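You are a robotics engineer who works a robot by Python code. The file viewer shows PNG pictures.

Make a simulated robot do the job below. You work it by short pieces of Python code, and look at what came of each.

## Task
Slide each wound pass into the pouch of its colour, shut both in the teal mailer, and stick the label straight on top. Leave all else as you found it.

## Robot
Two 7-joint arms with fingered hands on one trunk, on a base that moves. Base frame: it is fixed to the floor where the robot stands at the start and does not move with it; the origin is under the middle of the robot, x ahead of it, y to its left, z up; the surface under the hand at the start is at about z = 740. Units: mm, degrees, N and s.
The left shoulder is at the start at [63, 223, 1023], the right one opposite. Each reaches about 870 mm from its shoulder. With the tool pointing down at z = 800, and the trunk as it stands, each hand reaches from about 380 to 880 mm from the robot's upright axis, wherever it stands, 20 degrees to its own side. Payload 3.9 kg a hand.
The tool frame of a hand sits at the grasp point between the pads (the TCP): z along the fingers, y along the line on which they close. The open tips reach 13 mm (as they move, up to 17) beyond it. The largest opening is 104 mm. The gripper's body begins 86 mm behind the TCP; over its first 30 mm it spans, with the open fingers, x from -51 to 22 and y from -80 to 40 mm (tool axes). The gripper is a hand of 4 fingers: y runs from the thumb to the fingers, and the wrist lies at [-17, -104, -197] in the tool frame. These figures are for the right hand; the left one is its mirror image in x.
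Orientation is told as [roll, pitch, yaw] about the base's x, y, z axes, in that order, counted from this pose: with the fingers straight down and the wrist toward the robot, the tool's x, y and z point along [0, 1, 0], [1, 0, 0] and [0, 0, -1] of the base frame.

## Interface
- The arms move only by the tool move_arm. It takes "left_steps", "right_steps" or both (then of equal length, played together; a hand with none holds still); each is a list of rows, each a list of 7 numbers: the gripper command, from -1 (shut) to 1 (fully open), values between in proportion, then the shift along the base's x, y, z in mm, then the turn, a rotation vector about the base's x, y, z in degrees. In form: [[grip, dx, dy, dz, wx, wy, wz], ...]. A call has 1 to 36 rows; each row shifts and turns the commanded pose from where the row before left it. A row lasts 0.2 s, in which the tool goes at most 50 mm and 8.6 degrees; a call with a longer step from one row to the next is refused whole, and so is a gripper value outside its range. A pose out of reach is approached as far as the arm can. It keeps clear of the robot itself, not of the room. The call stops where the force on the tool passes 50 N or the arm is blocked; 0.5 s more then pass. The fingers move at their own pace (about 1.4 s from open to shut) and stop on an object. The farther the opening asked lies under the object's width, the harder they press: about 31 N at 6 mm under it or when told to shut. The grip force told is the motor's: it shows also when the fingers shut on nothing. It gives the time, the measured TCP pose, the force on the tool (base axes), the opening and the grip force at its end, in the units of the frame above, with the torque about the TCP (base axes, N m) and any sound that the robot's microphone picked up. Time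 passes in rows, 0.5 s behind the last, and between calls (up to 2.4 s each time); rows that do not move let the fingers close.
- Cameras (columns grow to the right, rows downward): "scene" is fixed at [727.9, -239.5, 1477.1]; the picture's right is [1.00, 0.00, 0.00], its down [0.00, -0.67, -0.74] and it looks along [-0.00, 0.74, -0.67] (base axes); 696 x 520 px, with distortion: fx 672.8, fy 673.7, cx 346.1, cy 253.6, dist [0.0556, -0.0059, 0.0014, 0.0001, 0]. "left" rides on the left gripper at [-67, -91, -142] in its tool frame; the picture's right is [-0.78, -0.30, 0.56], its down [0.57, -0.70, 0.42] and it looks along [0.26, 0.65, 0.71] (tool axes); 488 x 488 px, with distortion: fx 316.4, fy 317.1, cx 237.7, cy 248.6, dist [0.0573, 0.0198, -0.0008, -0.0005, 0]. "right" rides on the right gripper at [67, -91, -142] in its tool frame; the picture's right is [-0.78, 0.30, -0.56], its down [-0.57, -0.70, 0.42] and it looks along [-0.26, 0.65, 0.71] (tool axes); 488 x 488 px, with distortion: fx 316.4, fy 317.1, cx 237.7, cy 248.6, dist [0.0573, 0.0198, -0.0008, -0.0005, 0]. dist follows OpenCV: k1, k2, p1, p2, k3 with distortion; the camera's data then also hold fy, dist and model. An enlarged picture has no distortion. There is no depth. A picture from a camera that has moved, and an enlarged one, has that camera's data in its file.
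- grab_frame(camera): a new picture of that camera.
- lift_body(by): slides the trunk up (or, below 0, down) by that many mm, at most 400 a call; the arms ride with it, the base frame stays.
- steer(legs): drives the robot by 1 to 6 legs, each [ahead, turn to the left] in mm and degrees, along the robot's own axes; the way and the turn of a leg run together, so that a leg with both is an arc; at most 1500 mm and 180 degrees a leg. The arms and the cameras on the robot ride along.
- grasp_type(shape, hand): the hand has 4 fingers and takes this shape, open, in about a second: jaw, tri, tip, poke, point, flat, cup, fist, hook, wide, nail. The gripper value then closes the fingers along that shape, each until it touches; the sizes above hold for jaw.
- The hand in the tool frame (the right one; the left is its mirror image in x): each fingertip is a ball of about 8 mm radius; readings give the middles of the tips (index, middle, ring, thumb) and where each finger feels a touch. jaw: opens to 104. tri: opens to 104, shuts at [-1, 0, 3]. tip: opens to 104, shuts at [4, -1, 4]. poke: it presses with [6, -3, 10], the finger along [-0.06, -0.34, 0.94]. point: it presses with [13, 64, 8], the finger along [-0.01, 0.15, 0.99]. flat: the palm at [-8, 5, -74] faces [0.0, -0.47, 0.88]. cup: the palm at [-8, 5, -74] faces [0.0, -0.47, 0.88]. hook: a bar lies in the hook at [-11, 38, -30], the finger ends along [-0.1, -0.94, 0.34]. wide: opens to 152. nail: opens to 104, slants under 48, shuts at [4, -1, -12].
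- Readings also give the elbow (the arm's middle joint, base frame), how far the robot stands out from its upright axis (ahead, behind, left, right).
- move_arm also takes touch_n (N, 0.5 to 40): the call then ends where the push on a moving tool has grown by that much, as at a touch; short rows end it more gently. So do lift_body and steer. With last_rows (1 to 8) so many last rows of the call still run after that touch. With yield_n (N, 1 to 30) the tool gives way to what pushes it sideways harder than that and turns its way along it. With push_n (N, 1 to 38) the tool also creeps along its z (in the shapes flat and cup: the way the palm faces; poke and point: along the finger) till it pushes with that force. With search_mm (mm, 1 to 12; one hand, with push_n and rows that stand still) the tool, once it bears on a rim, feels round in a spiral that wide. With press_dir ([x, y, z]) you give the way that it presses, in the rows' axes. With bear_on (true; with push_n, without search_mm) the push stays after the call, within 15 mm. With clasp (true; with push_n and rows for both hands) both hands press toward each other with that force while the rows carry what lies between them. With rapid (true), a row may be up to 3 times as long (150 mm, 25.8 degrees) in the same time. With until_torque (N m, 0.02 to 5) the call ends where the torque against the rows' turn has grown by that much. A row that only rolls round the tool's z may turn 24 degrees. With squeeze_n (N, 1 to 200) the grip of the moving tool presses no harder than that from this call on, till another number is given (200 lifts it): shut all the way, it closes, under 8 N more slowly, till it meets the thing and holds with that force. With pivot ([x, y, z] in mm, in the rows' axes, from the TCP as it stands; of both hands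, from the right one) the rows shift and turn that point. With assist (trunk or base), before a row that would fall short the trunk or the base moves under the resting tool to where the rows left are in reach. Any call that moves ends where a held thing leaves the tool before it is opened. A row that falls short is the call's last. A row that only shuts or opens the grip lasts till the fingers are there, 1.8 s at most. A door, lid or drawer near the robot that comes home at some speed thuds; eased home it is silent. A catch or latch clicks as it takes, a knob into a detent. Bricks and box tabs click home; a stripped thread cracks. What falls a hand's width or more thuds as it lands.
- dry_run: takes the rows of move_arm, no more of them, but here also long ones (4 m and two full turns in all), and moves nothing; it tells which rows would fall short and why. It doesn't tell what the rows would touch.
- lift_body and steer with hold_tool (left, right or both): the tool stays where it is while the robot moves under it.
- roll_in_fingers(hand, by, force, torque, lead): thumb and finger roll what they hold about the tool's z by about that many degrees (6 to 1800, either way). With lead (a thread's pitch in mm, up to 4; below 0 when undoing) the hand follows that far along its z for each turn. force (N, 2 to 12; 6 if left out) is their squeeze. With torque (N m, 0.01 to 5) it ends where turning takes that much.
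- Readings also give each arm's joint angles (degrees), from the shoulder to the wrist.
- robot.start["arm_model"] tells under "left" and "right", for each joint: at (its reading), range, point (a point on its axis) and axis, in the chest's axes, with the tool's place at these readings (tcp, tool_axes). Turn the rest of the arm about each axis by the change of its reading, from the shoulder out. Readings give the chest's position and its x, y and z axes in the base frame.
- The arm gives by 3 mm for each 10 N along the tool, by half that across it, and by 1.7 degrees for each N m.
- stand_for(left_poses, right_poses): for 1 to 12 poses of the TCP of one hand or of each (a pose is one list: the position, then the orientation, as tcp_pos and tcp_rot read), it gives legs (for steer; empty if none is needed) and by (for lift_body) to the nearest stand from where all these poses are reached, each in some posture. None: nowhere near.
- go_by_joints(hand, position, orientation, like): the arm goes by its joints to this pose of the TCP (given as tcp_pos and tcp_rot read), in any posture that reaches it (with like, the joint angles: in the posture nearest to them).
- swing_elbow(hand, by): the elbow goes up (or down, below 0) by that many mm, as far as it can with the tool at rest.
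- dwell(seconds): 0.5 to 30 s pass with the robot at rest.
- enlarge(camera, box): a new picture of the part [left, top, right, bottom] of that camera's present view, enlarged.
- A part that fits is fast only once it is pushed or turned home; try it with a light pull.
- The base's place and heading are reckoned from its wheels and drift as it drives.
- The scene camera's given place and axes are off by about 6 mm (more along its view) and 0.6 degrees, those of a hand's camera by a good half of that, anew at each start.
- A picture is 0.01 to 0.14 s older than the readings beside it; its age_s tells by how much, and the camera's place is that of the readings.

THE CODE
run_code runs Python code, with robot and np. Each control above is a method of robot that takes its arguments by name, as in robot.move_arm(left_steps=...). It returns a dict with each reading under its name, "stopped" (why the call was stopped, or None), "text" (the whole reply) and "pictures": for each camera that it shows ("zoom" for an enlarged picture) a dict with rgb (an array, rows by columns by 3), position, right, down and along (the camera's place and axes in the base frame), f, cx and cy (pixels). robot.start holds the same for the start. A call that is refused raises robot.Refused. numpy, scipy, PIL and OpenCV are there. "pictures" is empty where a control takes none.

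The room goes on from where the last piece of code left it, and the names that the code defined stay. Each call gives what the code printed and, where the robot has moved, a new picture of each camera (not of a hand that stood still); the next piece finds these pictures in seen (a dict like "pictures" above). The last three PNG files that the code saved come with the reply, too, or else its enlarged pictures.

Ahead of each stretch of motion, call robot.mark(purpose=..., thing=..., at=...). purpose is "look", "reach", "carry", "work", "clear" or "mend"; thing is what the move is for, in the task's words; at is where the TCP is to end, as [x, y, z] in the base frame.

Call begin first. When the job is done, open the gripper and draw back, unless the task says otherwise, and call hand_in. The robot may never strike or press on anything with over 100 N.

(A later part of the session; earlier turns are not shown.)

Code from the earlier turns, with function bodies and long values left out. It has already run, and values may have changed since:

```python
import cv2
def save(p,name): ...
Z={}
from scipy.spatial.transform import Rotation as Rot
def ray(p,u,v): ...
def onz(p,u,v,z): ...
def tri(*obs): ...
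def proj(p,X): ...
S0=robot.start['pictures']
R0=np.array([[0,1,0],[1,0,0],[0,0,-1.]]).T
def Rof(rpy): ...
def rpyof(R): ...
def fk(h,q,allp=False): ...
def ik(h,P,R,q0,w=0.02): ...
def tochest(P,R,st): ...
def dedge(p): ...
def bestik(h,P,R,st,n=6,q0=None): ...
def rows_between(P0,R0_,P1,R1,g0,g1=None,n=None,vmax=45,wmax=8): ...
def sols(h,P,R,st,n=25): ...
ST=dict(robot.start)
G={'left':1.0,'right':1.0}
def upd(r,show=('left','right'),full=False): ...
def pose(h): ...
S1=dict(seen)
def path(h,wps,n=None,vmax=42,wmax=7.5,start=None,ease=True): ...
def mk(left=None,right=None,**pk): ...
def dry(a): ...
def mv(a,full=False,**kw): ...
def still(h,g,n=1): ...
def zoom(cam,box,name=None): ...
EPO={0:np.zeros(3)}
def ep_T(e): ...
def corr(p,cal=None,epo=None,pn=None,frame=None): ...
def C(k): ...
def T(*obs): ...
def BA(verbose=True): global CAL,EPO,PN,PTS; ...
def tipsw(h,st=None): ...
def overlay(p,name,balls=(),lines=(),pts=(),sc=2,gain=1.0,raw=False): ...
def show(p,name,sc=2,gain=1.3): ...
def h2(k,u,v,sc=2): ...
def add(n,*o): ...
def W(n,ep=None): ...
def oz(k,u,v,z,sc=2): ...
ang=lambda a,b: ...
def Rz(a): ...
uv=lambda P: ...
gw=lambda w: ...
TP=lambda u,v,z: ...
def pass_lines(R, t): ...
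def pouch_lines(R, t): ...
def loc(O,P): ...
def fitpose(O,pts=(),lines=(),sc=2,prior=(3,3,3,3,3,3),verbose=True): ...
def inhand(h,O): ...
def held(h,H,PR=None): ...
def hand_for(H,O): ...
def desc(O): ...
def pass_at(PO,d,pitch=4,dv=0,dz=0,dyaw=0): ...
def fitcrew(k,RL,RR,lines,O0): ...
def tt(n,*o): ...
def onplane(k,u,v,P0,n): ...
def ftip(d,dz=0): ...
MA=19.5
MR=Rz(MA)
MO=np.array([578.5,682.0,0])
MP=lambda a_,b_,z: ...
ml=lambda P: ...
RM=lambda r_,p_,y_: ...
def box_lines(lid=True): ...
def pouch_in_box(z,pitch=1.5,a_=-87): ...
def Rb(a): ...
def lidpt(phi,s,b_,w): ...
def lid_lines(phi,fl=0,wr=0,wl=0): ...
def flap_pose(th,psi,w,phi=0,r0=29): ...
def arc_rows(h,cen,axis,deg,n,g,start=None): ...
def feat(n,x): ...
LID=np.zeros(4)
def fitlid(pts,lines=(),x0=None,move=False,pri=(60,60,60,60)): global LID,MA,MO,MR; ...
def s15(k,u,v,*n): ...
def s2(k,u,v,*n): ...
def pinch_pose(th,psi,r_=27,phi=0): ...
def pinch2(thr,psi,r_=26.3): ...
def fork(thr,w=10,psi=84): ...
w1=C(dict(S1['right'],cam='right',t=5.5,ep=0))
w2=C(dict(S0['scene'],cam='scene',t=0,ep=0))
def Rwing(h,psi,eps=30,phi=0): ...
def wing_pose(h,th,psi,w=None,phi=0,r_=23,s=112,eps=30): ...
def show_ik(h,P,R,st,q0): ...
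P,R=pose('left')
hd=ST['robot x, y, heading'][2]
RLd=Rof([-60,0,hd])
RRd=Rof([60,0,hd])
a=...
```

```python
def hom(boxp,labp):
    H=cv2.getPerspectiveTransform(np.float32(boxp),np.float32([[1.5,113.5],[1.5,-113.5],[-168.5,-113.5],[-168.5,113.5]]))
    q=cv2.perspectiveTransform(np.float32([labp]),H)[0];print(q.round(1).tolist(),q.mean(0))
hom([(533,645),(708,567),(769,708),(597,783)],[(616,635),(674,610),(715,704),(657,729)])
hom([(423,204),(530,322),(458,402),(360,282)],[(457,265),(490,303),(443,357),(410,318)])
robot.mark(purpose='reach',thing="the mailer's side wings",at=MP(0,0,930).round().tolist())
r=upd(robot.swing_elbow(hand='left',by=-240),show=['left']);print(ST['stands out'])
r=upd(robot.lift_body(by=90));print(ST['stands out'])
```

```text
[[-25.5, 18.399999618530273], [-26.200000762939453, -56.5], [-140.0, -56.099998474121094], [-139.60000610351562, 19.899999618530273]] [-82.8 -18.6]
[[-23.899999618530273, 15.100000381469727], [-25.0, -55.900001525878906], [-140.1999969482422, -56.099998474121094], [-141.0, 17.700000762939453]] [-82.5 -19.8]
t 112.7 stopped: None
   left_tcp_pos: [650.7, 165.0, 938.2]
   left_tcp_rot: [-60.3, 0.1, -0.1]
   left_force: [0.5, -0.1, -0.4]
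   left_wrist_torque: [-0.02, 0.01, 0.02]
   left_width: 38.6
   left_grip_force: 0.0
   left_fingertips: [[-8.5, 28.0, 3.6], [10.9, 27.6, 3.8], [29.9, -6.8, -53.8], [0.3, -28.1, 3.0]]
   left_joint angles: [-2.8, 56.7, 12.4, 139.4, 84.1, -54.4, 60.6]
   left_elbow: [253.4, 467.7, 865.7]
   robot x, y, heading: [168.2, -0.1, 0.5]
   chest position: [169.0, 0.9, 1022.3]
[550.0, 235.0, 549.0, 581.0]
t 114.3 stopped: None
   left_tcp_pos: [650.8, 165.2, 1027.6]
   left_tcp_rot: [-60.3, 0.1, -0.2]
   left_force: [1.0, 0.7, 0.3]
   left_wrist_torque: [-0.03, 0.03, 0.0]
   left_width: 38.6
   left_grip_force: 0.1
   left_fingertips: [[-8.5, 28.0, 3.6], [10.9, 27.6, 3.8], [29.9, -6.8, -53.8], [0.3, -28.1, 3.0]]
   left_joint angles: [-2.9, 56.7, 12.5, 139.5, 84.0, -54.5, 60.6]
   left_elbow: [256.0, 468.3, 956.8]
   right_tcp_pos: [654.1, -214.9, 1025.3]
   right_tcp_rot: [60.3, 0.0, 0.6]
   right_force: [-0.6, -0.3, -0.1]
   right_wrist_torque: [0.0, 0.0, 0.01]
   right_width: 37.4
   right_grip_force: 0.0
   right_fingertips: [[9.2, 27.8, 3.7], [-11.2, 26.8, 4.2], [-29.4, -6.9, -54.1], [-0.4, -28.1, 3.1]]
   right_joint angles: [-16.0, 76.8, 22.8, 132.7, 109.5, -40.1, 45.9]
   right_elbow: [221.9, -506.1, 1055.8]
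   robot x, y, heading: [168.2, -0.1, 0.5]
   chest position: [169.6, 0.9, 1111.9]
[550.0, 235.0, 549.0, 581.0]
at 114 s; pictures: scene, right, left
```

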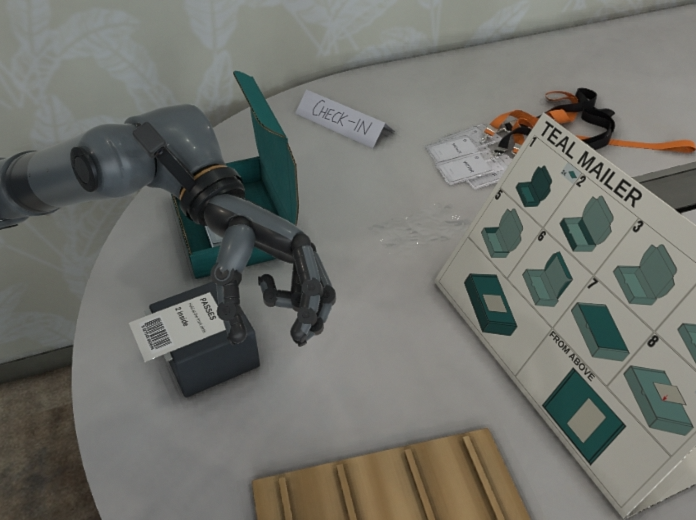

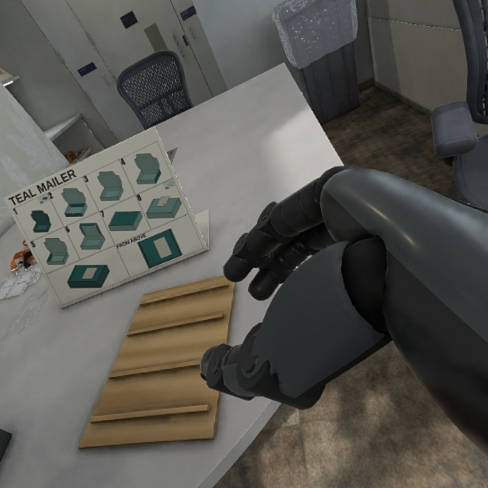

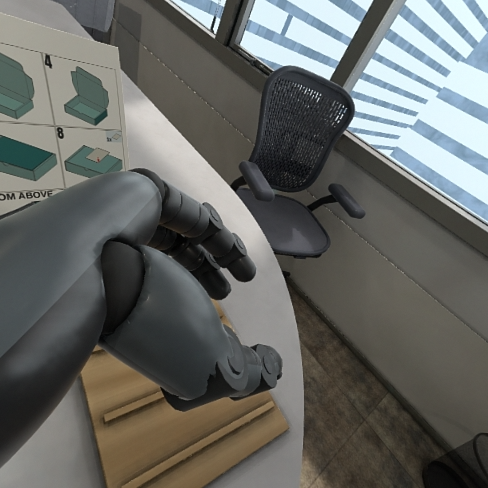

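```python
a=mk(left=[([805,195,1055],RLd,gw(40))],right=[([795,-175,1055],RRd,gw(40))],vmax=36)
r=mv(a);print(ST['stands out'])
goal=MP(-660,-65,0);gh=MA+3;x0,y0,h0=ST['robot x, y, heading']
def legs_for(hh_,R1=100):
    th=np.radians(hh_);h0r=np.radians(h0)
    e=np.array([x0,y0])+R1*np.array([np.sin(th)-np.sin(h0r),np.cos(h0r)-np.cos(th)])
    d=goal[:2]-e;return e,np.degrees(np.arctan2(-d[1],-d[0])),np.linalg.norm(d)
hh_=-70
for i in range(20): e,hh_,dist=legs_for(hh_)
legs=[[-100*np.radians(h0-hh_),hh_-h0],[-dist,0],[0,gh-hh_]];print(goal,e,legs,dedge(goal),[dedge(e+(goal[:2]-e)*t_) for t_ in(0,.25,.5,.75,1)])
```

```text
t 116.3 stopped: None
   left_tcp_pos: [804.0, 194.6, 1056.1]
   left_tcp_rot: [-59.8, 0.1, 0.5]
   left_force: [0.5, 0.0, 0.6]
   left_wrist_torque: [-0.01, 0.01, -0.01]
   left_width: 38.9
   left_grip_force: 0.1
   left_fingertips: [[-8.5, 28.0, 3.6], [10.9, 27.6, 3.8], [29.9, -6.8, -53.8], [0.8, -29.2, 2.8]]
   left_joint angles: [30.0, 55.4, -5.3, 106.0, 88.0, -58.2, 51.0]
   left_elbow: [387.5, 448.0, 990.4]
   right_tcp_pos: [794.5, -173.4, 1057.7]
   right_tcp_rot: [59.8, 0.1, 0.4]
   right_force: [0.2, -0.1, 0.6]
   right_wrist_torque: [0.0, 0.0, 0.04]
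   right_width: 37.4
   right_grip_force: 0.0
   right_fingertips: [[9.2, 27.8, 3.7], [-11.2, 26.8, 4.2], [-29.4, -6.9, -54.1], [-0.4, -28.1, 3.1]]
   right_joint angles: [34.3, 72.1, -19.3, 109.8, 100.0, -42.9, 52.8]
   right_elbow: [372.3, -484.3, 1062.2]
   left joints allow a turn about the tool's z of: [110.0, -130.0]
   right joints allow a turn about the tool's z of: [140.0, -120.0]
   robot x, y, heading: [168.2, -0.1, 0.5]
   chest position: [169.2, 0.8, 1111.9]
[702.0, 235.0, 524.0, 557.0]
[ -0.7 406.6   0. ] [69.6 78.9] [[np.float64(-136.8209237973574), np.float64(-78.39261482669629)], [np.float64(-335.1213993991953), 0], [0, np.float64(100.76961792385505)]] 316.74840835292076 [np.float64(357.8589704272393), np.float64(342.36236233893686), np.float64(328.0429239436104), np.float64(317.23872071513665), np.float64(316.74840835292076)]
at 116 s; pictures: scene, right, left
```

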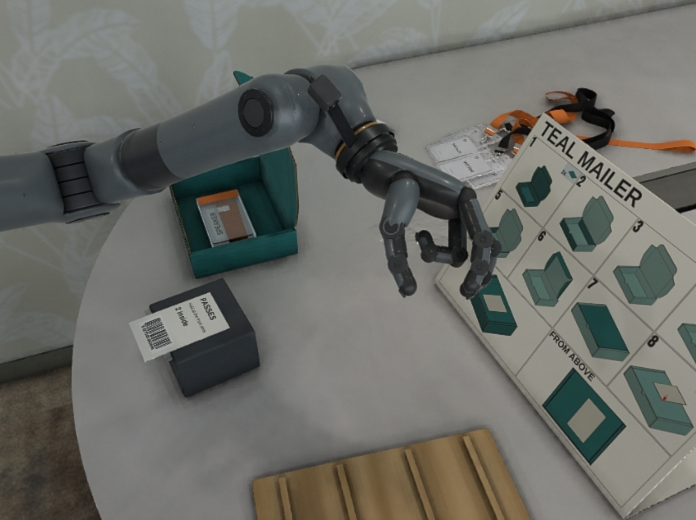

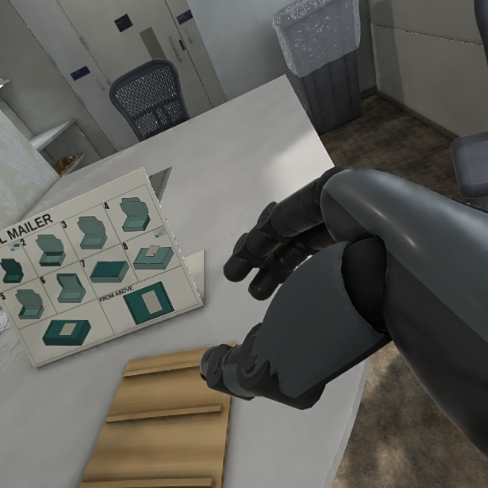

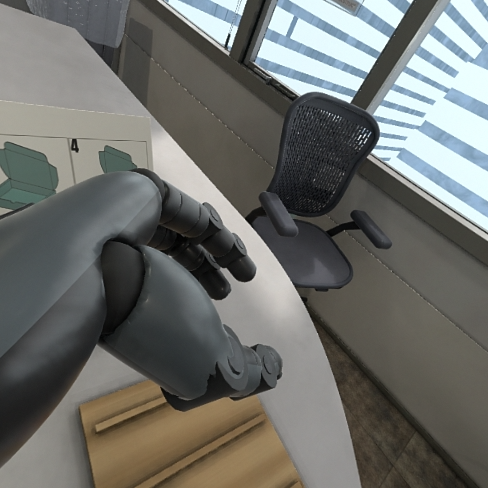

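```python
goal=MP(-660,-115,0);gh=MA
hh_=-70
for i in range(20): e,hh_,dist=legs_for(hh_)
legs=[[float(-100*np.radians(h0-hh_)),float(hh_-h0)],[float(-dist),0],[0,float(gh-hh_)]];print(goal,legs,dedge(goal))
robot.mark(purpose='reach',thing="the mailer's side wings",at=MP(-25,80,1056).round().tolist())
r=upd(robot.steer(legs=legs));EP=2;EPO[2]=EPO[1].copy();print(ST['stands out'])
```

```text
[ 16.3 359.6   0. ] [[-139.19730326962073, -79.75417996951842], [-283.2842443327754, 0], [0, 99.13118306667718]] 310.1996100311842
t 126.0 stopped: None
   left_tcp_pos: [545.0, 759.9, 1056.1]
   left_tcp_rot: [-59.9, 0.1, 20.3]
   left_force: [-0.1, -0.1, -0.5]
   left_wrist_torque: [0.0, 0.0, 0.0]
   left_width: 38.9
   left_grip_force: 0.0
   left_fingertips: [[-8.5, 28.0, 3.6], [10.9, 27.6, 3.8], [29.9, -6.8, -53.8], [0.8, -29.2, 2.8]]
   left_joint angles: [30.0, 55.4, -5.3, 105.9, 88.0, -58.2, 50.9]
   left_elbow: [67.1, 855.9, 991.9]
   right_tcp_pos: [657.4, 410.4, 1057.0]
   right_tcp_rot: [59.7, 0.1, 20.1]
   right_force: [0.1, 0.5, 0.0]
   right_wrist_torque: [-0.01, 0.0, 0.01]
   right_width: 37.4
   right_grip_force: 0.1
   right_fingertips: [[9.2, 27.8, 3.7], [-11.2, 26.8, 4.2], [-29.4, -6.9, -54.1], [-0.4, -28.1, 3.1]]
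   right_joint angles: [34.2, 72.0, -19.1, 109.8, 99.9, -43.0, 52.8]
   right_elbow: [363.7, -19.5, 1060.8]
   robot x, y, heading: [12.6, 364.1, 19.9]
   chest position: [10.8, 362.9, 1112.1]
[702.0, 237.0, 524.0, 557.0]
at 126 s; pictures: scene, right, left
```

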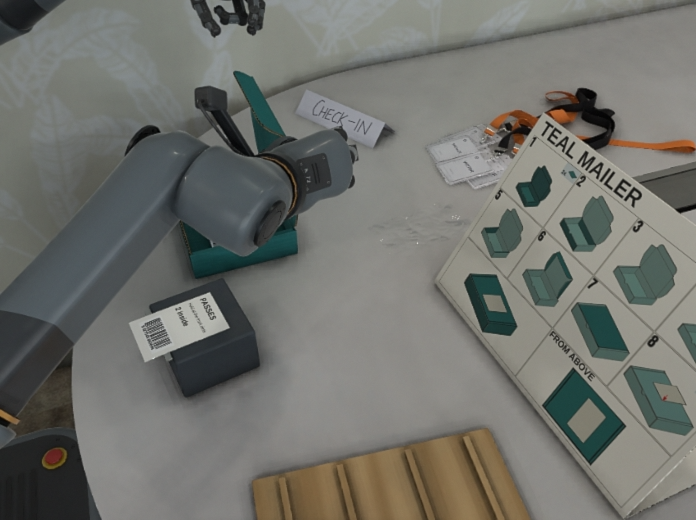

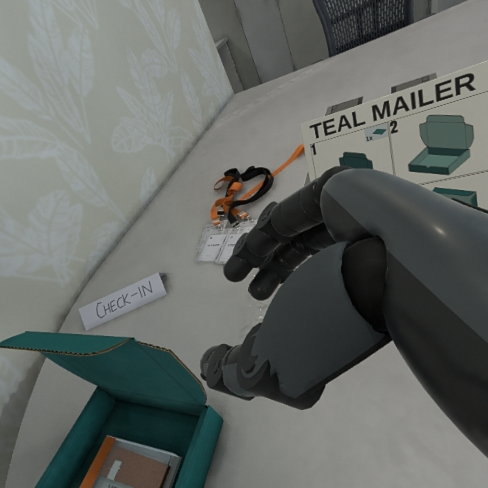

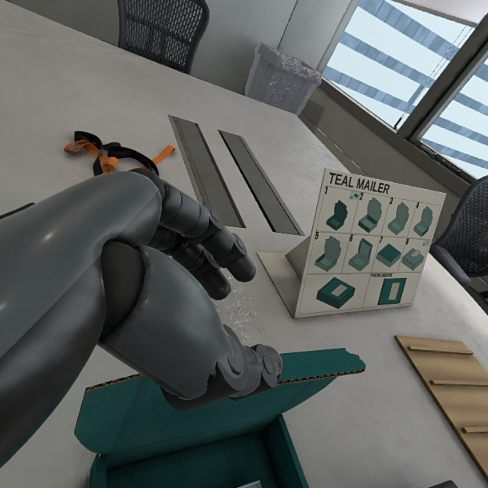

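```python
Z['L40']=zoom('left',[0,0,488,488]);Z['R40']=zoom('right',[0,0,488,488]);Z['S40']=zoom('scene',[0,0,696,520])
for k in ['L40','R40','S40']:
    print(k,np.array(Z[k]['rgb']).shape)
    overlay(Z[k],k+'.png',lines=box_lines()+lid_lines(*LID),sc=2 if k!='S40' else 1.5,gain=1.2)
```

```text
L40 (488, 488, 3)
R40 (488, 488, 3)
S40 (517, 696, 3)
at 126 s; pictures: L40.png, R40.png, S40.png
```

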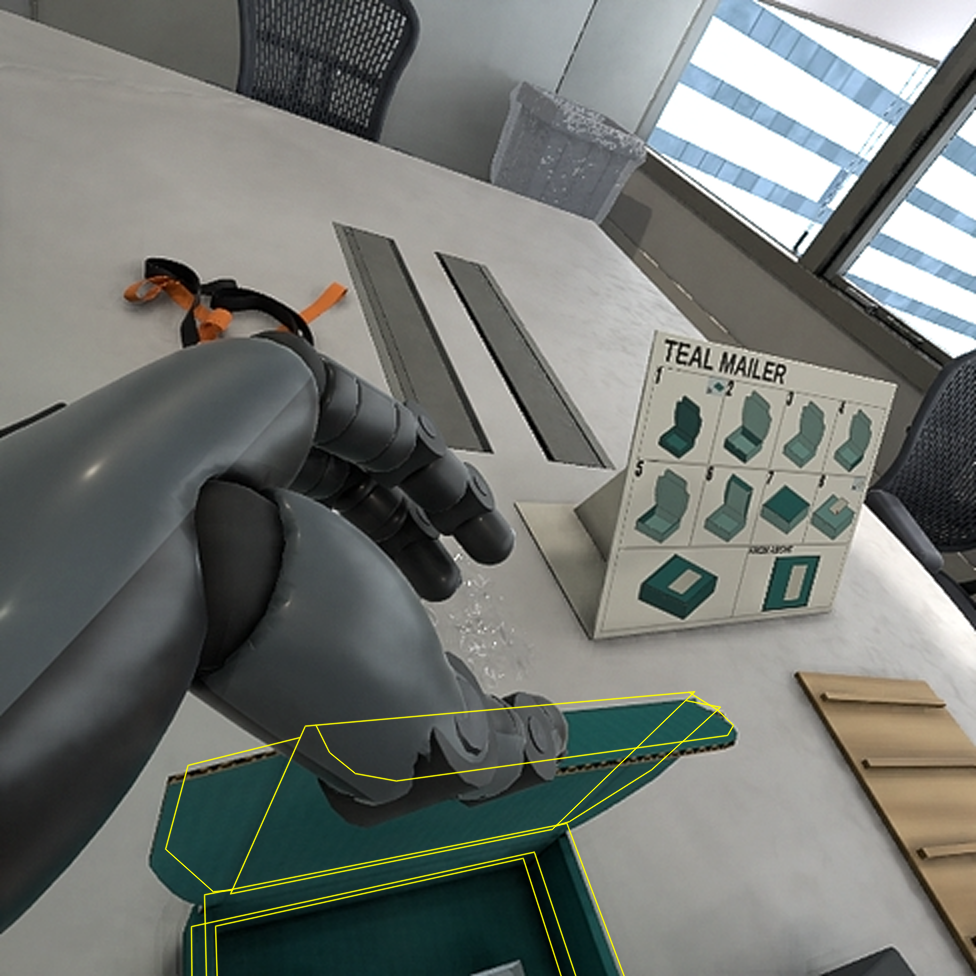

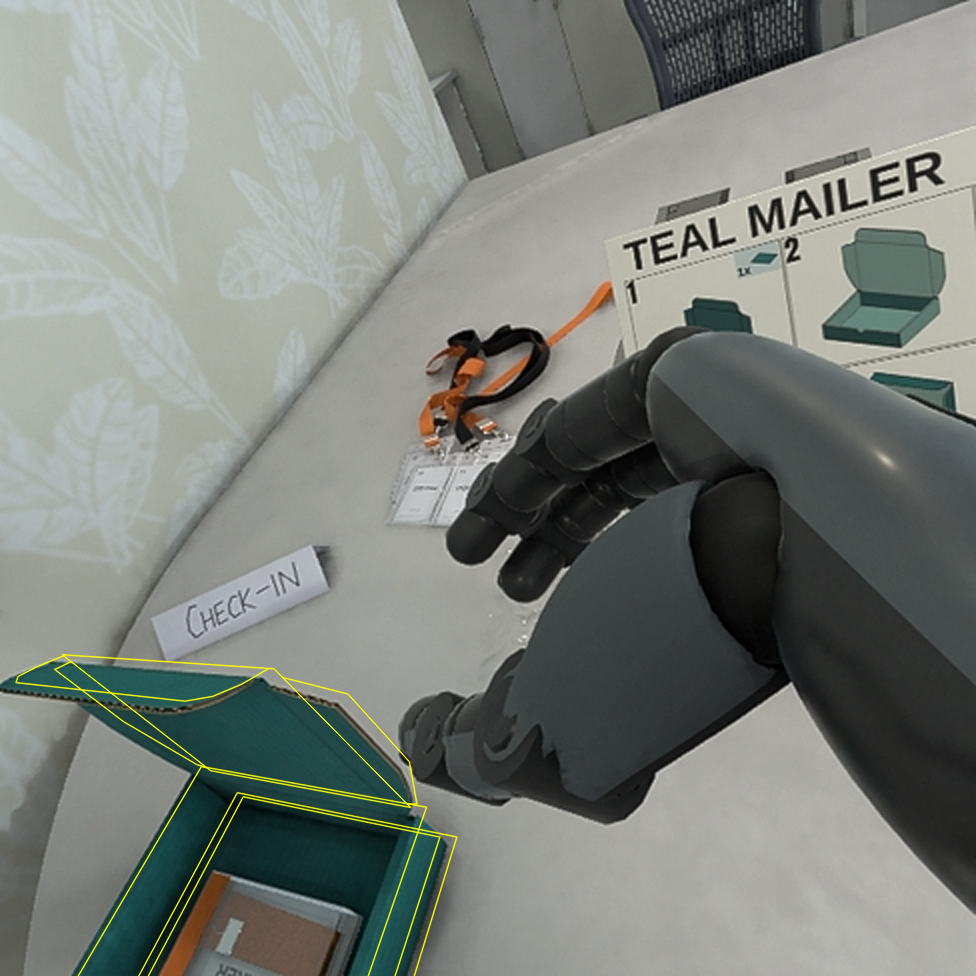

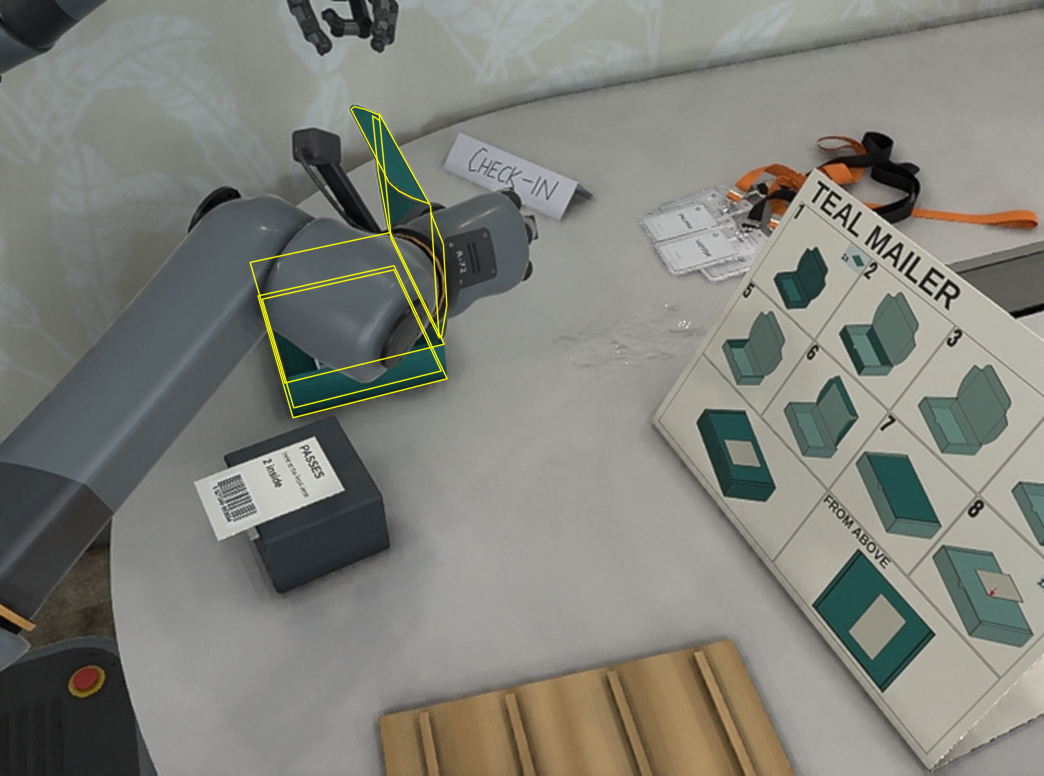

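```python
Z['L41']=zoom('left',[60,320,228,488]);Z['L42']=zoom('left',[220,320,388,488]);Z['R41']=zoom('right',[0,248,240,488])
for k in ['L41','L42','R41']:
    print(k,np.array(Z[k]['rgb']).shape)
    show(Z[k],k+'.png',sc=2,gain=1.7)
```

```text
L41 (488, 488, 3)
L42 (488, 488, 3)
R41 (488, 488, 3)
at 126 s; pictures: L41.png, L42.png, R41.png
```

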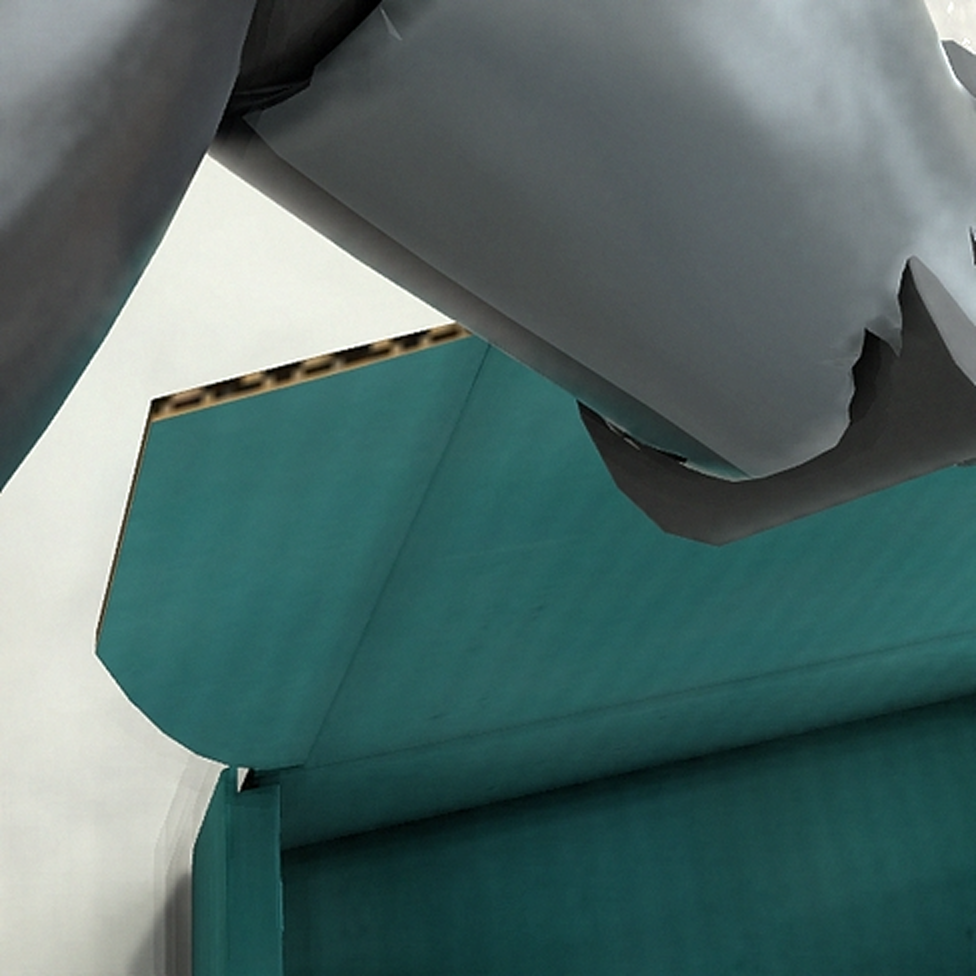

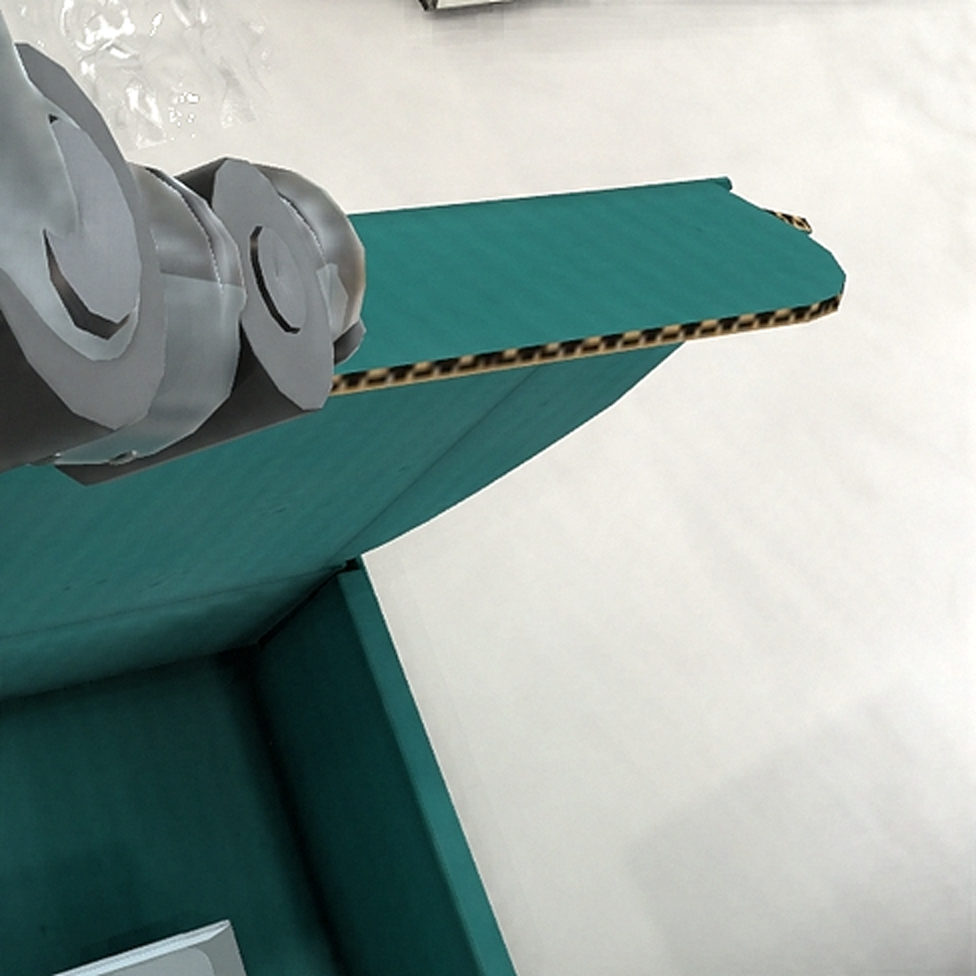

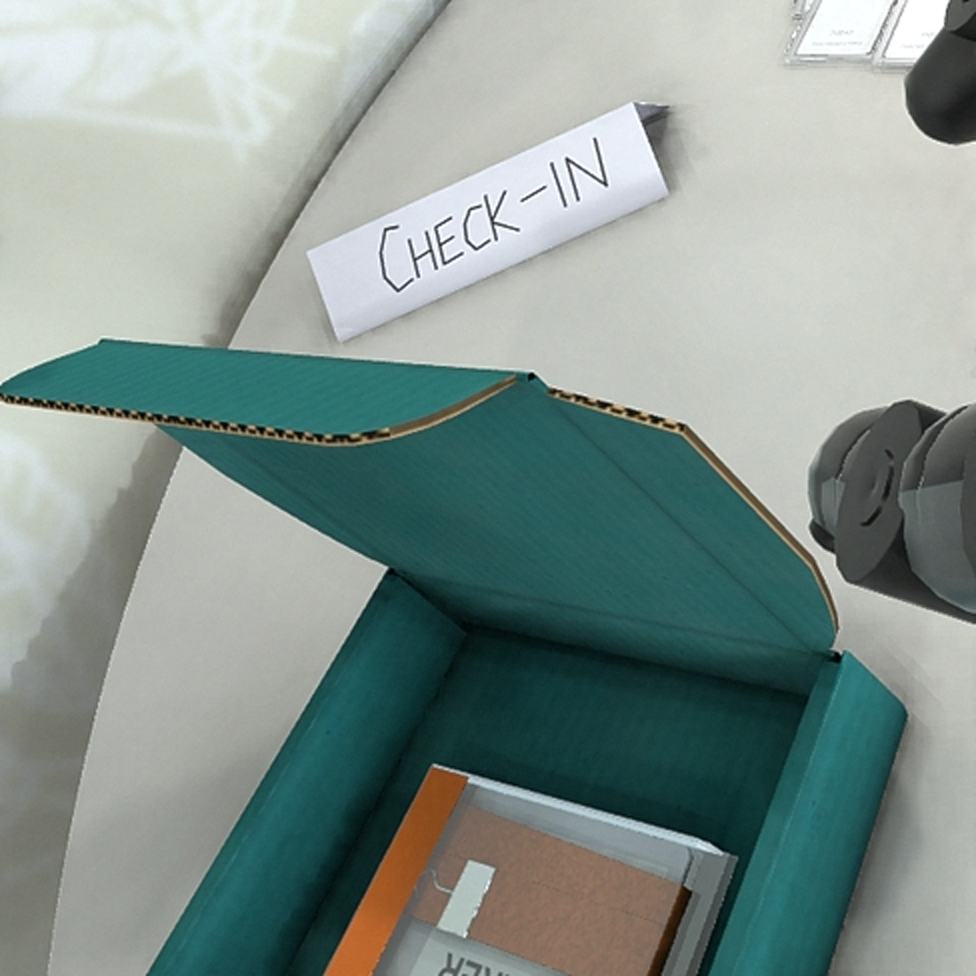

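```python
MO1,MA1=MO.copy(),MA
pts=[s2('L41',151,411,'wtipL'),s2('L41',98,648,'wbendL'),s2('L41',224,769,'BtL'),
     s2('L42',730,183,'cornR'),s2('L42',809,226,'wtipR'),s2('L42',362,557,'BtR'),s2('L42',612,405,'wbendR'),
     s2('R41',103,343,'cornL'),s2('R41',535,379,'cornR'),s2('R41',683,430,'wtipR'),s2('R41',813,563,'wbendR'),s2('R41',846,653,'BtR'),s2('R41',392,569,'BtL'),s2('R41',907,712,'BbR')]
lines=[s2('L42',500,378-15,'ftopL','ftopR'),s2('L42',750,320,'ftopL','ftopR'),s2('R41',100,411,'ftopL','ftopR'),s2('R41',300,436,'ftopL','ftopR'),
       s2('L42',515,975,'BtR','FtR'),s2('R41',150,975,'BtL','FtL')]
fitlid(pts,lines,move=True,pri=(10,10,3,3))
print(MO,MA)
for k in ['L41','L42','R41']:
    overlay(Z[k],k+'.png',lines=box_lines()+lid_lines(*LID),sc=2,gain=1.5)
```

```text
lid,flap,wingR,wingL [-1.1 56.3 -0.4 -1.5] box moved [-7.1  1.7 -0. ] res [10.   0.4  6.4 -0.2  5.8  3.7 -2.1  3.5 -4.1  3.2 -4.1  0.8 -5.3  1.6  0.8 -1.2 -1.8 -2.4 -0.6 -1.8 -1.5 -0.7 -0.6 -1.6  0.9 -2.4  1.4 -1.1 -0.1
 -2.7  2.1  2.3 -3.2  0.2]
[590.7 693.8   0. ] 19.86110946190281
at 126 s; pictures: L41.png, L42.png, R41.png
```

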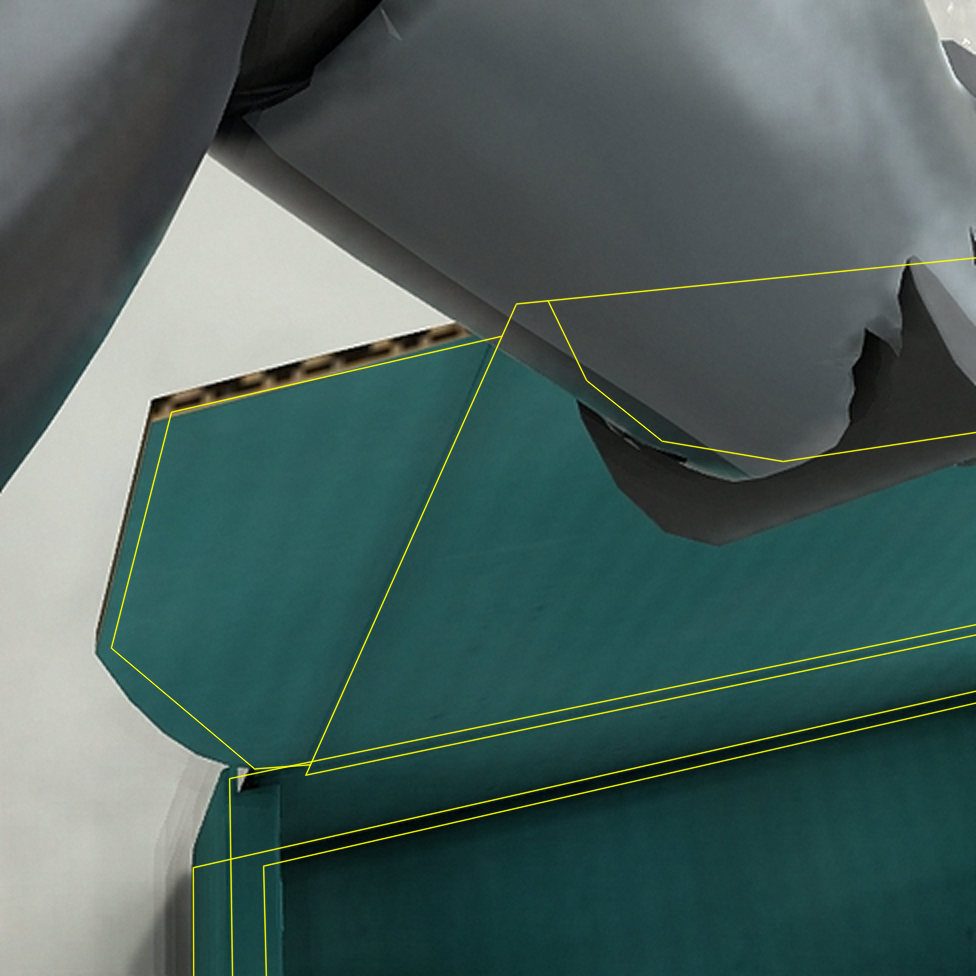

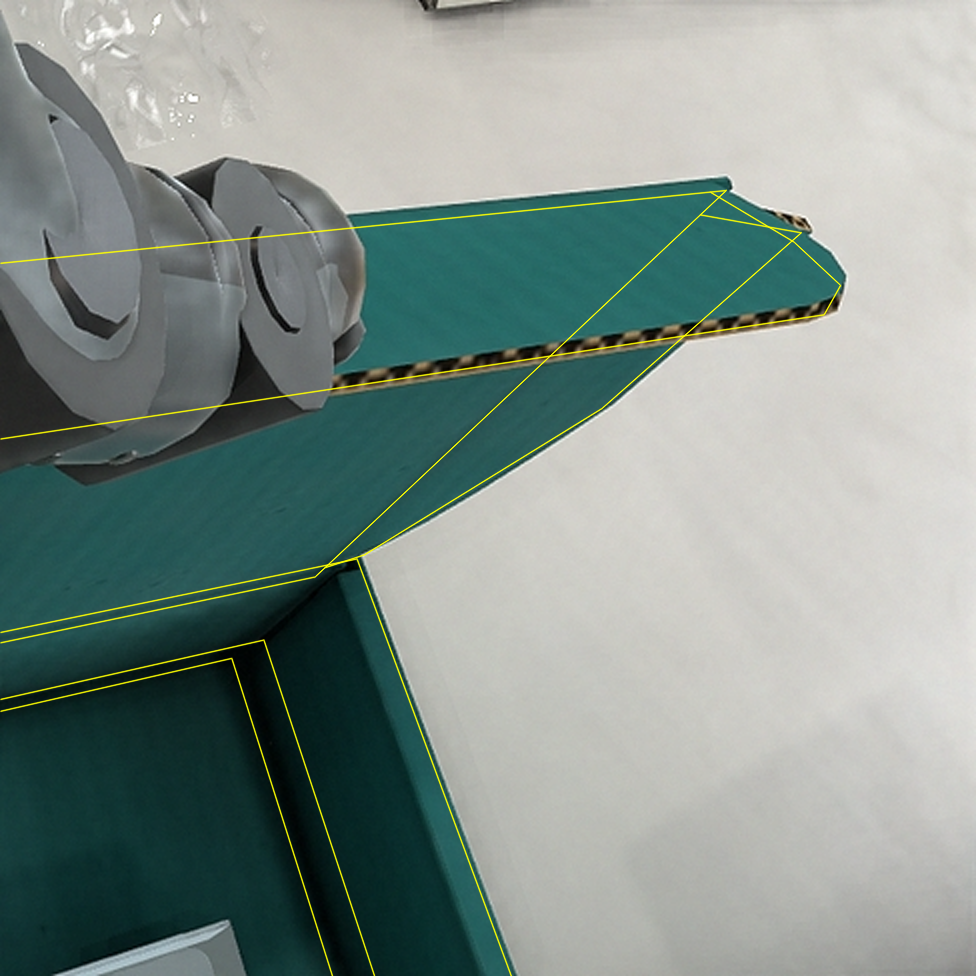

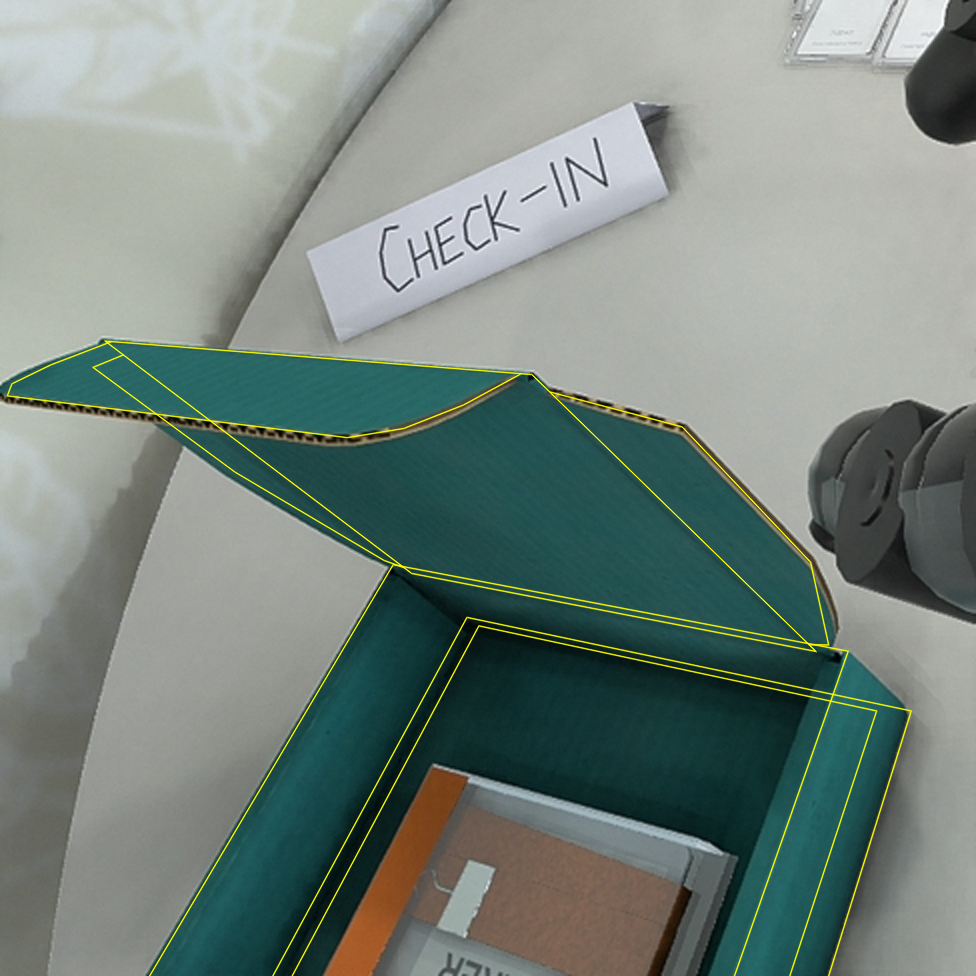

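```python
EPO[2]=EPO[1]+np.array([7.1,-1.7,0])
# the hand cameras' pictures of epoch 2 are unaffected in frame 2
for h in('left','right'):
    print(h,ml(ST[h+'_tcp_pos']),ml(ST[h+'_elbow']),ST[h+'_joint angles'],ST[h+'_fingertips'])
print(ST['chest position'],ST['trunk travel left (down, up)'],ST['stands out'])
print({h:[j['range'] for j in robot.start['arm_model'][h]['joints']] if 'joints' in robot.start['arm_model'][h] else robot.start['arm_model'][h] for h in ('left',)})
```

```text
left [ -20.5   77.7 1056.1] [-437.4  330.4  991.9] [30.0, 55.4, -5.3, 105.9, 88.0, -58.2, 50.9] [[-8.5, 28.0, 3.6], [10.9, 27.6, 3.8], [29.9, -6.8, -53.8], [0.8, -29.2, 2.8]]
right [ -33.5 -289.2 1057. ] [-455.8 -593.7 1060.8] [34.2, 72.0, -19.1, 109.8, 99.9, -43.0, 52.8] [[9.2, 27.8, 3.7], [-11.2, 26.8, 4.2], [-29.4, -6.9, -54.1], [-0.4, -28.1, 3.1]]
[10.8, 362.9, 1112.1] [-565.0, 375.0] [702.0, 237.0, 524.0, 557.0]
{'left': {'at': [-18.86, 51.0, 55.05, 134.78, 74.47, -99.76, 7.48], 'range': [[-66.0, 170.0], [-23.0, 147.0], [-147.0, 147.0], [2.0, 144.0], [-164.0, 164.0], [-115.0, 115.0], [-172.0, 172.0]], 'point': [[69.9, 153.4, 0.1], [63.2, 222.6, 1.2], [39.9, 288.9, -49.7], [6.1, 460.7, -155.4], [88.9, 475.0, -79.8], [252.6, 506.4, 92.7], [285.7, 506.3, 48.7]], 'axis': [[0.0, -0.9553, -0.2957], [0.9464, 0.0956, -0.3086], [0.2685, -0.7641, 0.5866], [0.6728, -0.2871, -0.6819], [-0.6785, 0.1282, -0.7234], [-0.1041, -0.9915, -0.078], [-0.6017, 0.0003, 0.7987]], 'slides': [False, False, False, False, False, False, False], 'tcp': [357.0, 489.5, -103.9], 'tool_axes': [[0.0001, 1.0, -0.0003], [1.0, -0.0001, -0.0001], [-0.0001, -0.0003, -1.0]]}}
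at 126 s; pictures: none, as the robot has not moved
```

```python
st2=(10.8,362.9,19.9,1112.1)
def ipose(h,th,psi,w,phi,r_,s,eps,rho=None):
    """pose with the index ball touching the wing's outer face at (s,r_); rho: pitch of the hand with the lid (default phi)"""
    sg=-1 if h=='right' else 1;t_=np.radians(th);R=Rwing(h,psi,eps,phi if rho is None else rho)
    F=lidpt(phi,s,sg*(101+r_*np.cos(t_)+9.3*np.sin(t_)),r_*np.sin(t_)-9.3*np.cos(t_))
    return F-R@[-sg*9,w/2+8,3.6],R
for h in('left','right'):
    q=np.array(ST[h+'_joint angles'])
    P,R=wing_pose(h,0,0,r_=26,s=125);q=show_ik(h,P-35*R[:,2],R,st2,q)
    for th,psi in[(0,0),(20,30),(50,62)]:
        P,R=wing_pose(h,th,psi,r_=26,s=125);q=show_ik(h,P,R,st2,q)
    for th,psi,phi,rho in[(97,55,0,0),(97,20,0,0),(97,0,10,0),(97,0,40,10),(97,0,70,20)]:
        P,R=ipose(h,th,psi,30,phi,20,132,30,rho);q=show_ik(h,P,R,st2,q)
```

```text
left 0.1 [ 25.  49.  -2.  88.  95. -60.  25.] elbow [-451.  316.  957.] wrist [-104.  339. 1018.]
left 0.0 [ 23.  47.  -5.  91.  92. -56.  27.] elbow [-452.  309.  946.] wrist [-104.  309. 1001.]
left 0.2 [  9.  25.   1. 113.  36. -54.  65.] elbow [-510.  230.  859.] wrist [-190.  231. 1001.]
left 0.1 [  6.   3.  -9. 116. -22. -60.  96.] elbow [-528.  118.  828.] wrist [-229.  112. 1001.]
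left 0.0 [  3.   5. -11. 120. -16. -59.  92.] elbow [-545.  129.  825.] wrist [-247.  110. 1000.]
left 0.1 [  7.  21.   6. 118.  47. -61.  51.] elbow [-521.  213.  849.] wrist [-205.  239. 1000.]
left 0.1 [ 12.  25.  13. 108.  73. -74.  29.] elbow [-494.  234.  866.] wrist [-171.  294.  994.]
left 0.0 [ -2.  18.  16. 116.  76. -69.  14.] elbow [-569.  208.  840.] wrist [-240.  294.  932.]
left 0.0 [ -9.  11.  18. 112.  84. -65. -11.] elbow [-609.  172.  829.] wrist [-278.  294.  845.]
right 0.1 [ 36.  48. -36. 103.  66. -35.  65.] elbow [-403. -519.  969.] wrist [-104. -339. 1018.]
right 0.0 [ 36.  43. -38. 102.  59. -35.  68.] elbow [-397. -498.  954.] wrist [-104. -309. 1001.]
right 0.1 [ 21.  20. -33. 109.  -1. -53. 103.] elbow [-453. -412.  864.] wrist [-190. -231. 1001.]
right 0.1 [ 24.   6. -42.  99. -38. -79. 132.] elbow [-447. -336.  855.] wrist [-229. -112. 1001.]
right 0.0 [ 22.   7. -44. 103. -35. -76. 129.] elbow [-455. -342.  851.] wrist [-247. -110. 1000.]
right 0.1 [ 24.  33. -40. 115.   8. -48. 107.] elbow [-445. -468.  892.] wrist [-205. -239. 1000.]
right 0.1 [ 32.  51. -45. 115.  43. -30.  87.] elbow [-427. -533.  963.] wrist [-172. -294.  994.]
right 0.1 [ 13.  45. -42. 121.  22. -23.  83.] elbow [-503. -523.  904.] wrist [-240. -294.  932.]
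right 0.0 [  0.  36. -42. 113.  11.  -8.  71.] elbow [-564. -492.  867.] wrist [-278. -294.  845.]
at 126 s; pictures: none, as the robot has not moved
```

```python
LID=np.array([-1.1,57,0,0.])
SG={'left':1,'right':-1}
S0,RW,EPS=131,29.5,40
def ppose(h,th,psi,phi=-1.1,r_=RW,s=S0,eps=EPS,rho=0,off=(4,-1,3.8)):
    sg=SG[h];t_=np.radians(th);R=Rwing(h,psi,eps,rho)
    return lidpt(phi,s,sg*(101+r_*np.cos(t_)),r_*np.sin(t_))-R@[-sg*off[0],off[1],off[2]],R
PL,RL=ppose('left',0,0);PR,RR=ppose('right',0,0)
robot.mark(purpose='reach',thing='side wings of the teal mailer',at=PR.round().tolist())
for h in('left','right'):
    upd(robot.grasp_type(shape='tip',hand=h),show=[h]);G[h]=1
a=mk(left=[(MP(-4,158,1000),RL,gw(55)),(PL-25*RL[:,2],None,gw(36)),(PL,None,gw(30))],
     right=[(MP(-8,-195,990),RR,gw(55)),(PR-25*RR[:,2],None,gw(36)),(PR,None,gw(30))])
if dry(a):
    mv(a)
    for h in('left','right'): print(h,'elbow',ml(ST[h+'_elbow']),'tips',[ml(x).round(1) for x in tipsw(h)])
```

```text
t 126.9 stopped: None
   left_tcp_pos: [544.9, 760.4, 1056.0]
   left_tcp_rot: [-59.9, 0.1, 20.3]
   left_force: [0.2, 0.7, 0.0]
   left_wrist_torque: [-0.01, 0.01, -0.01]
   left_width: 102.9
   left_grip_force: 0.0
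   left_fingertips: [[-12.1, 56.8, 2.3], [11.3, -3.9, -42.3], [29.9, -6.8, -53.8], [-0.2, -59.3, 0.7]]
   left_joint angles: [30.0, 55.4, -5.3, 105.9, 88.0, -58.2, 50.9]
   left_elbow: [67.1, 855.9, 991.9]
   robot x, y, heading: [12.6, 364.1, 19.9]
   chest position: [10.8, 363.3, 1112.1]
t 127.8 stopped: None
   right_tcp_pos: [657.6, 410.3, 1057.1]
   right_tcp_rot: [59.6, 0.1, 20.1]
   right_force: [-0.3, 0.6, -0.7]
   right_wrist_torque: [0.01, 0.0, 0.02]
   right_width: 97.8
   right_grip_force: 0.0
   right_fingertips: [[11.3, 58.5, 3.0], [-11.3, -2.6, -41.9], [-29.4, -6.9, -54.1], [-0.4, -59.3, 1.4]]
   right_joint angles: [34.2, 72.0, -19.2, 109.8, 99.9, -42.9, 52.8]
   right_elbow: [363.7, -19.5, 1060.8]
   robot x, y, heading: [12.6, 364.1, 19.9]
   chest position: [10.7, 363.4, 1112.1]
DRY [7, 7] every row is in reach
left fingertips at the last pose, as now bent (base frame): [[605.0, 834.0, 927.0], [529.0, 862.0, 941.0], [520.0, 878.0, 932.0], [491.0, 803.0, 919.0]]
right fingertips at the last pose, as now bent (base frame): [[692.0, 596.0, 927.0], [652.0, 528.0, 939.0], [655.0, 507.0, 932.0], [584.0, 547.0, 920.0]]
t 129.8 stopped: None
   left_tcp_pos: [550.5, 823.8, 918.2]
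   left_tcp_rot: [-49.9, -0.1, 19.7]
   left_force: [-0.4, 0.5, 0.3]
   left_wrist_torque: [0.01, -0.03, 0.0]
   left_width: 28.9
   left_grip_force: 0.5
   left_fingertips: [[-8.6, 20.8, 4.9], [10.6, -3.1, -45.4], [29.9, -6.8, -53.8], [-0.1, -24.0, 2.5]]
   left_joint angles: [26.4, 51.4, -9.5, 92.7, 85.7, -57.0, 30.0]
   left_elbow: [65.6, 843.5, 966.8]
   right_tcp_pos: [639.3, 566.8, 919.9]
   right_tcp_rot: [50.2, 0.0, 19.7]
   right_force: [-0.7, -0.3, 0.8]
   right_wrist_torque: [-0.02, -0.01, -0.01]
   right_width: 35.7
   right_grip_force: 0.1
   right_fingertips: [[9.4, 23.4, 3.5], [-10.9, -3.4, -46.0], [-29.4, -6.9, -54.1], [0.6, -27.0, 3.2]]
   right_joint angles: [43.9, 47.8, -45.5, 102.5, 55.6, -38.6, 73.9]
   right_elbow: [407.5, 83.3, 991.4]
   left joints allow a turn about the tool's z of: [70.0, -130.0]
   right joints allow a turn about the tool's z of: [130.0, -20.0]
   robot x, y, heading: [12.6, 364.1, 19.9]
   chest position: [10.6, 363.4, 1112.1]
left elbow [-443.   319.2  966.8] tips [array([ 27.1, 126.6, 921.7]), array([  3.3, 177.5, 939.3]), array([ -0.3, 196.4, 930. ]), array([-17.6, 134. , 916.6])]
right elbow [-379.7 -511.9  991.4] tips [array([  26. , -127.3,  924.9]), array([  -0.9, -178.3,  941. ]), array([  -4.5, -196.3,  931.9]), array([ -24.4, -133. ,  918.3])]
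at 130 s; pictures: scene, right, left
```

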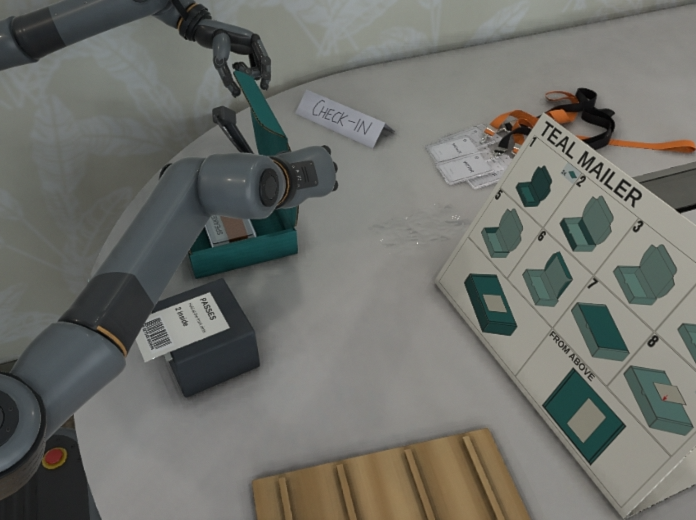

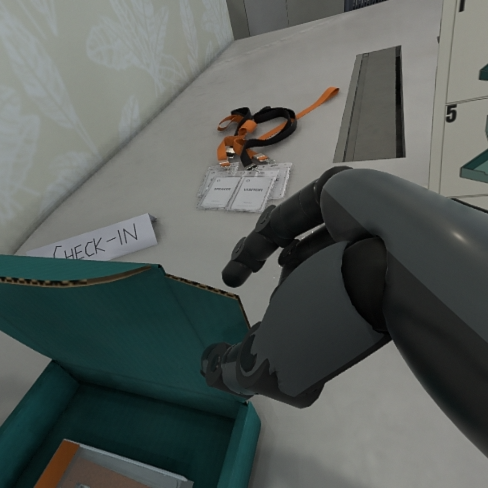

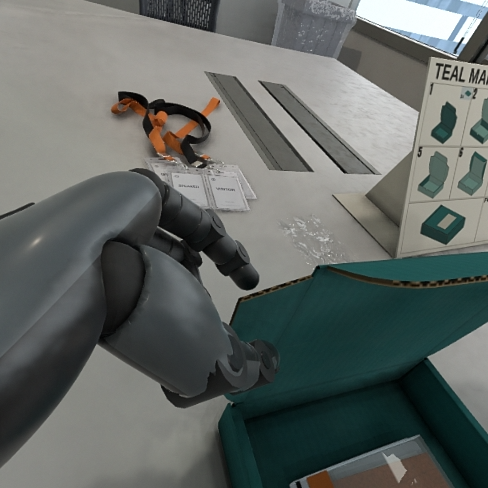

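```python
Z['L43']=zoom('left',[190,220,458,488]);Z['R43']=zoom('right',[20,220,288,488])
upd(robot.grab_frame(camera='scene'),show=()) if False else None
overlay(Z['L43'],'L43.png',lines=box_lines()+lid_lines(*LID),balls=tipsw('left')[[0,3]],sc=2,gain=1.6)
overlay(Z['R43'],'R43.png',lines=box_lines()+lid_lines(*LID),balls=tipsw('right')[[0,3]],sc=2,gain=1.6)
```

```text
at 130 s; pictures: L43.png, R43.png
```

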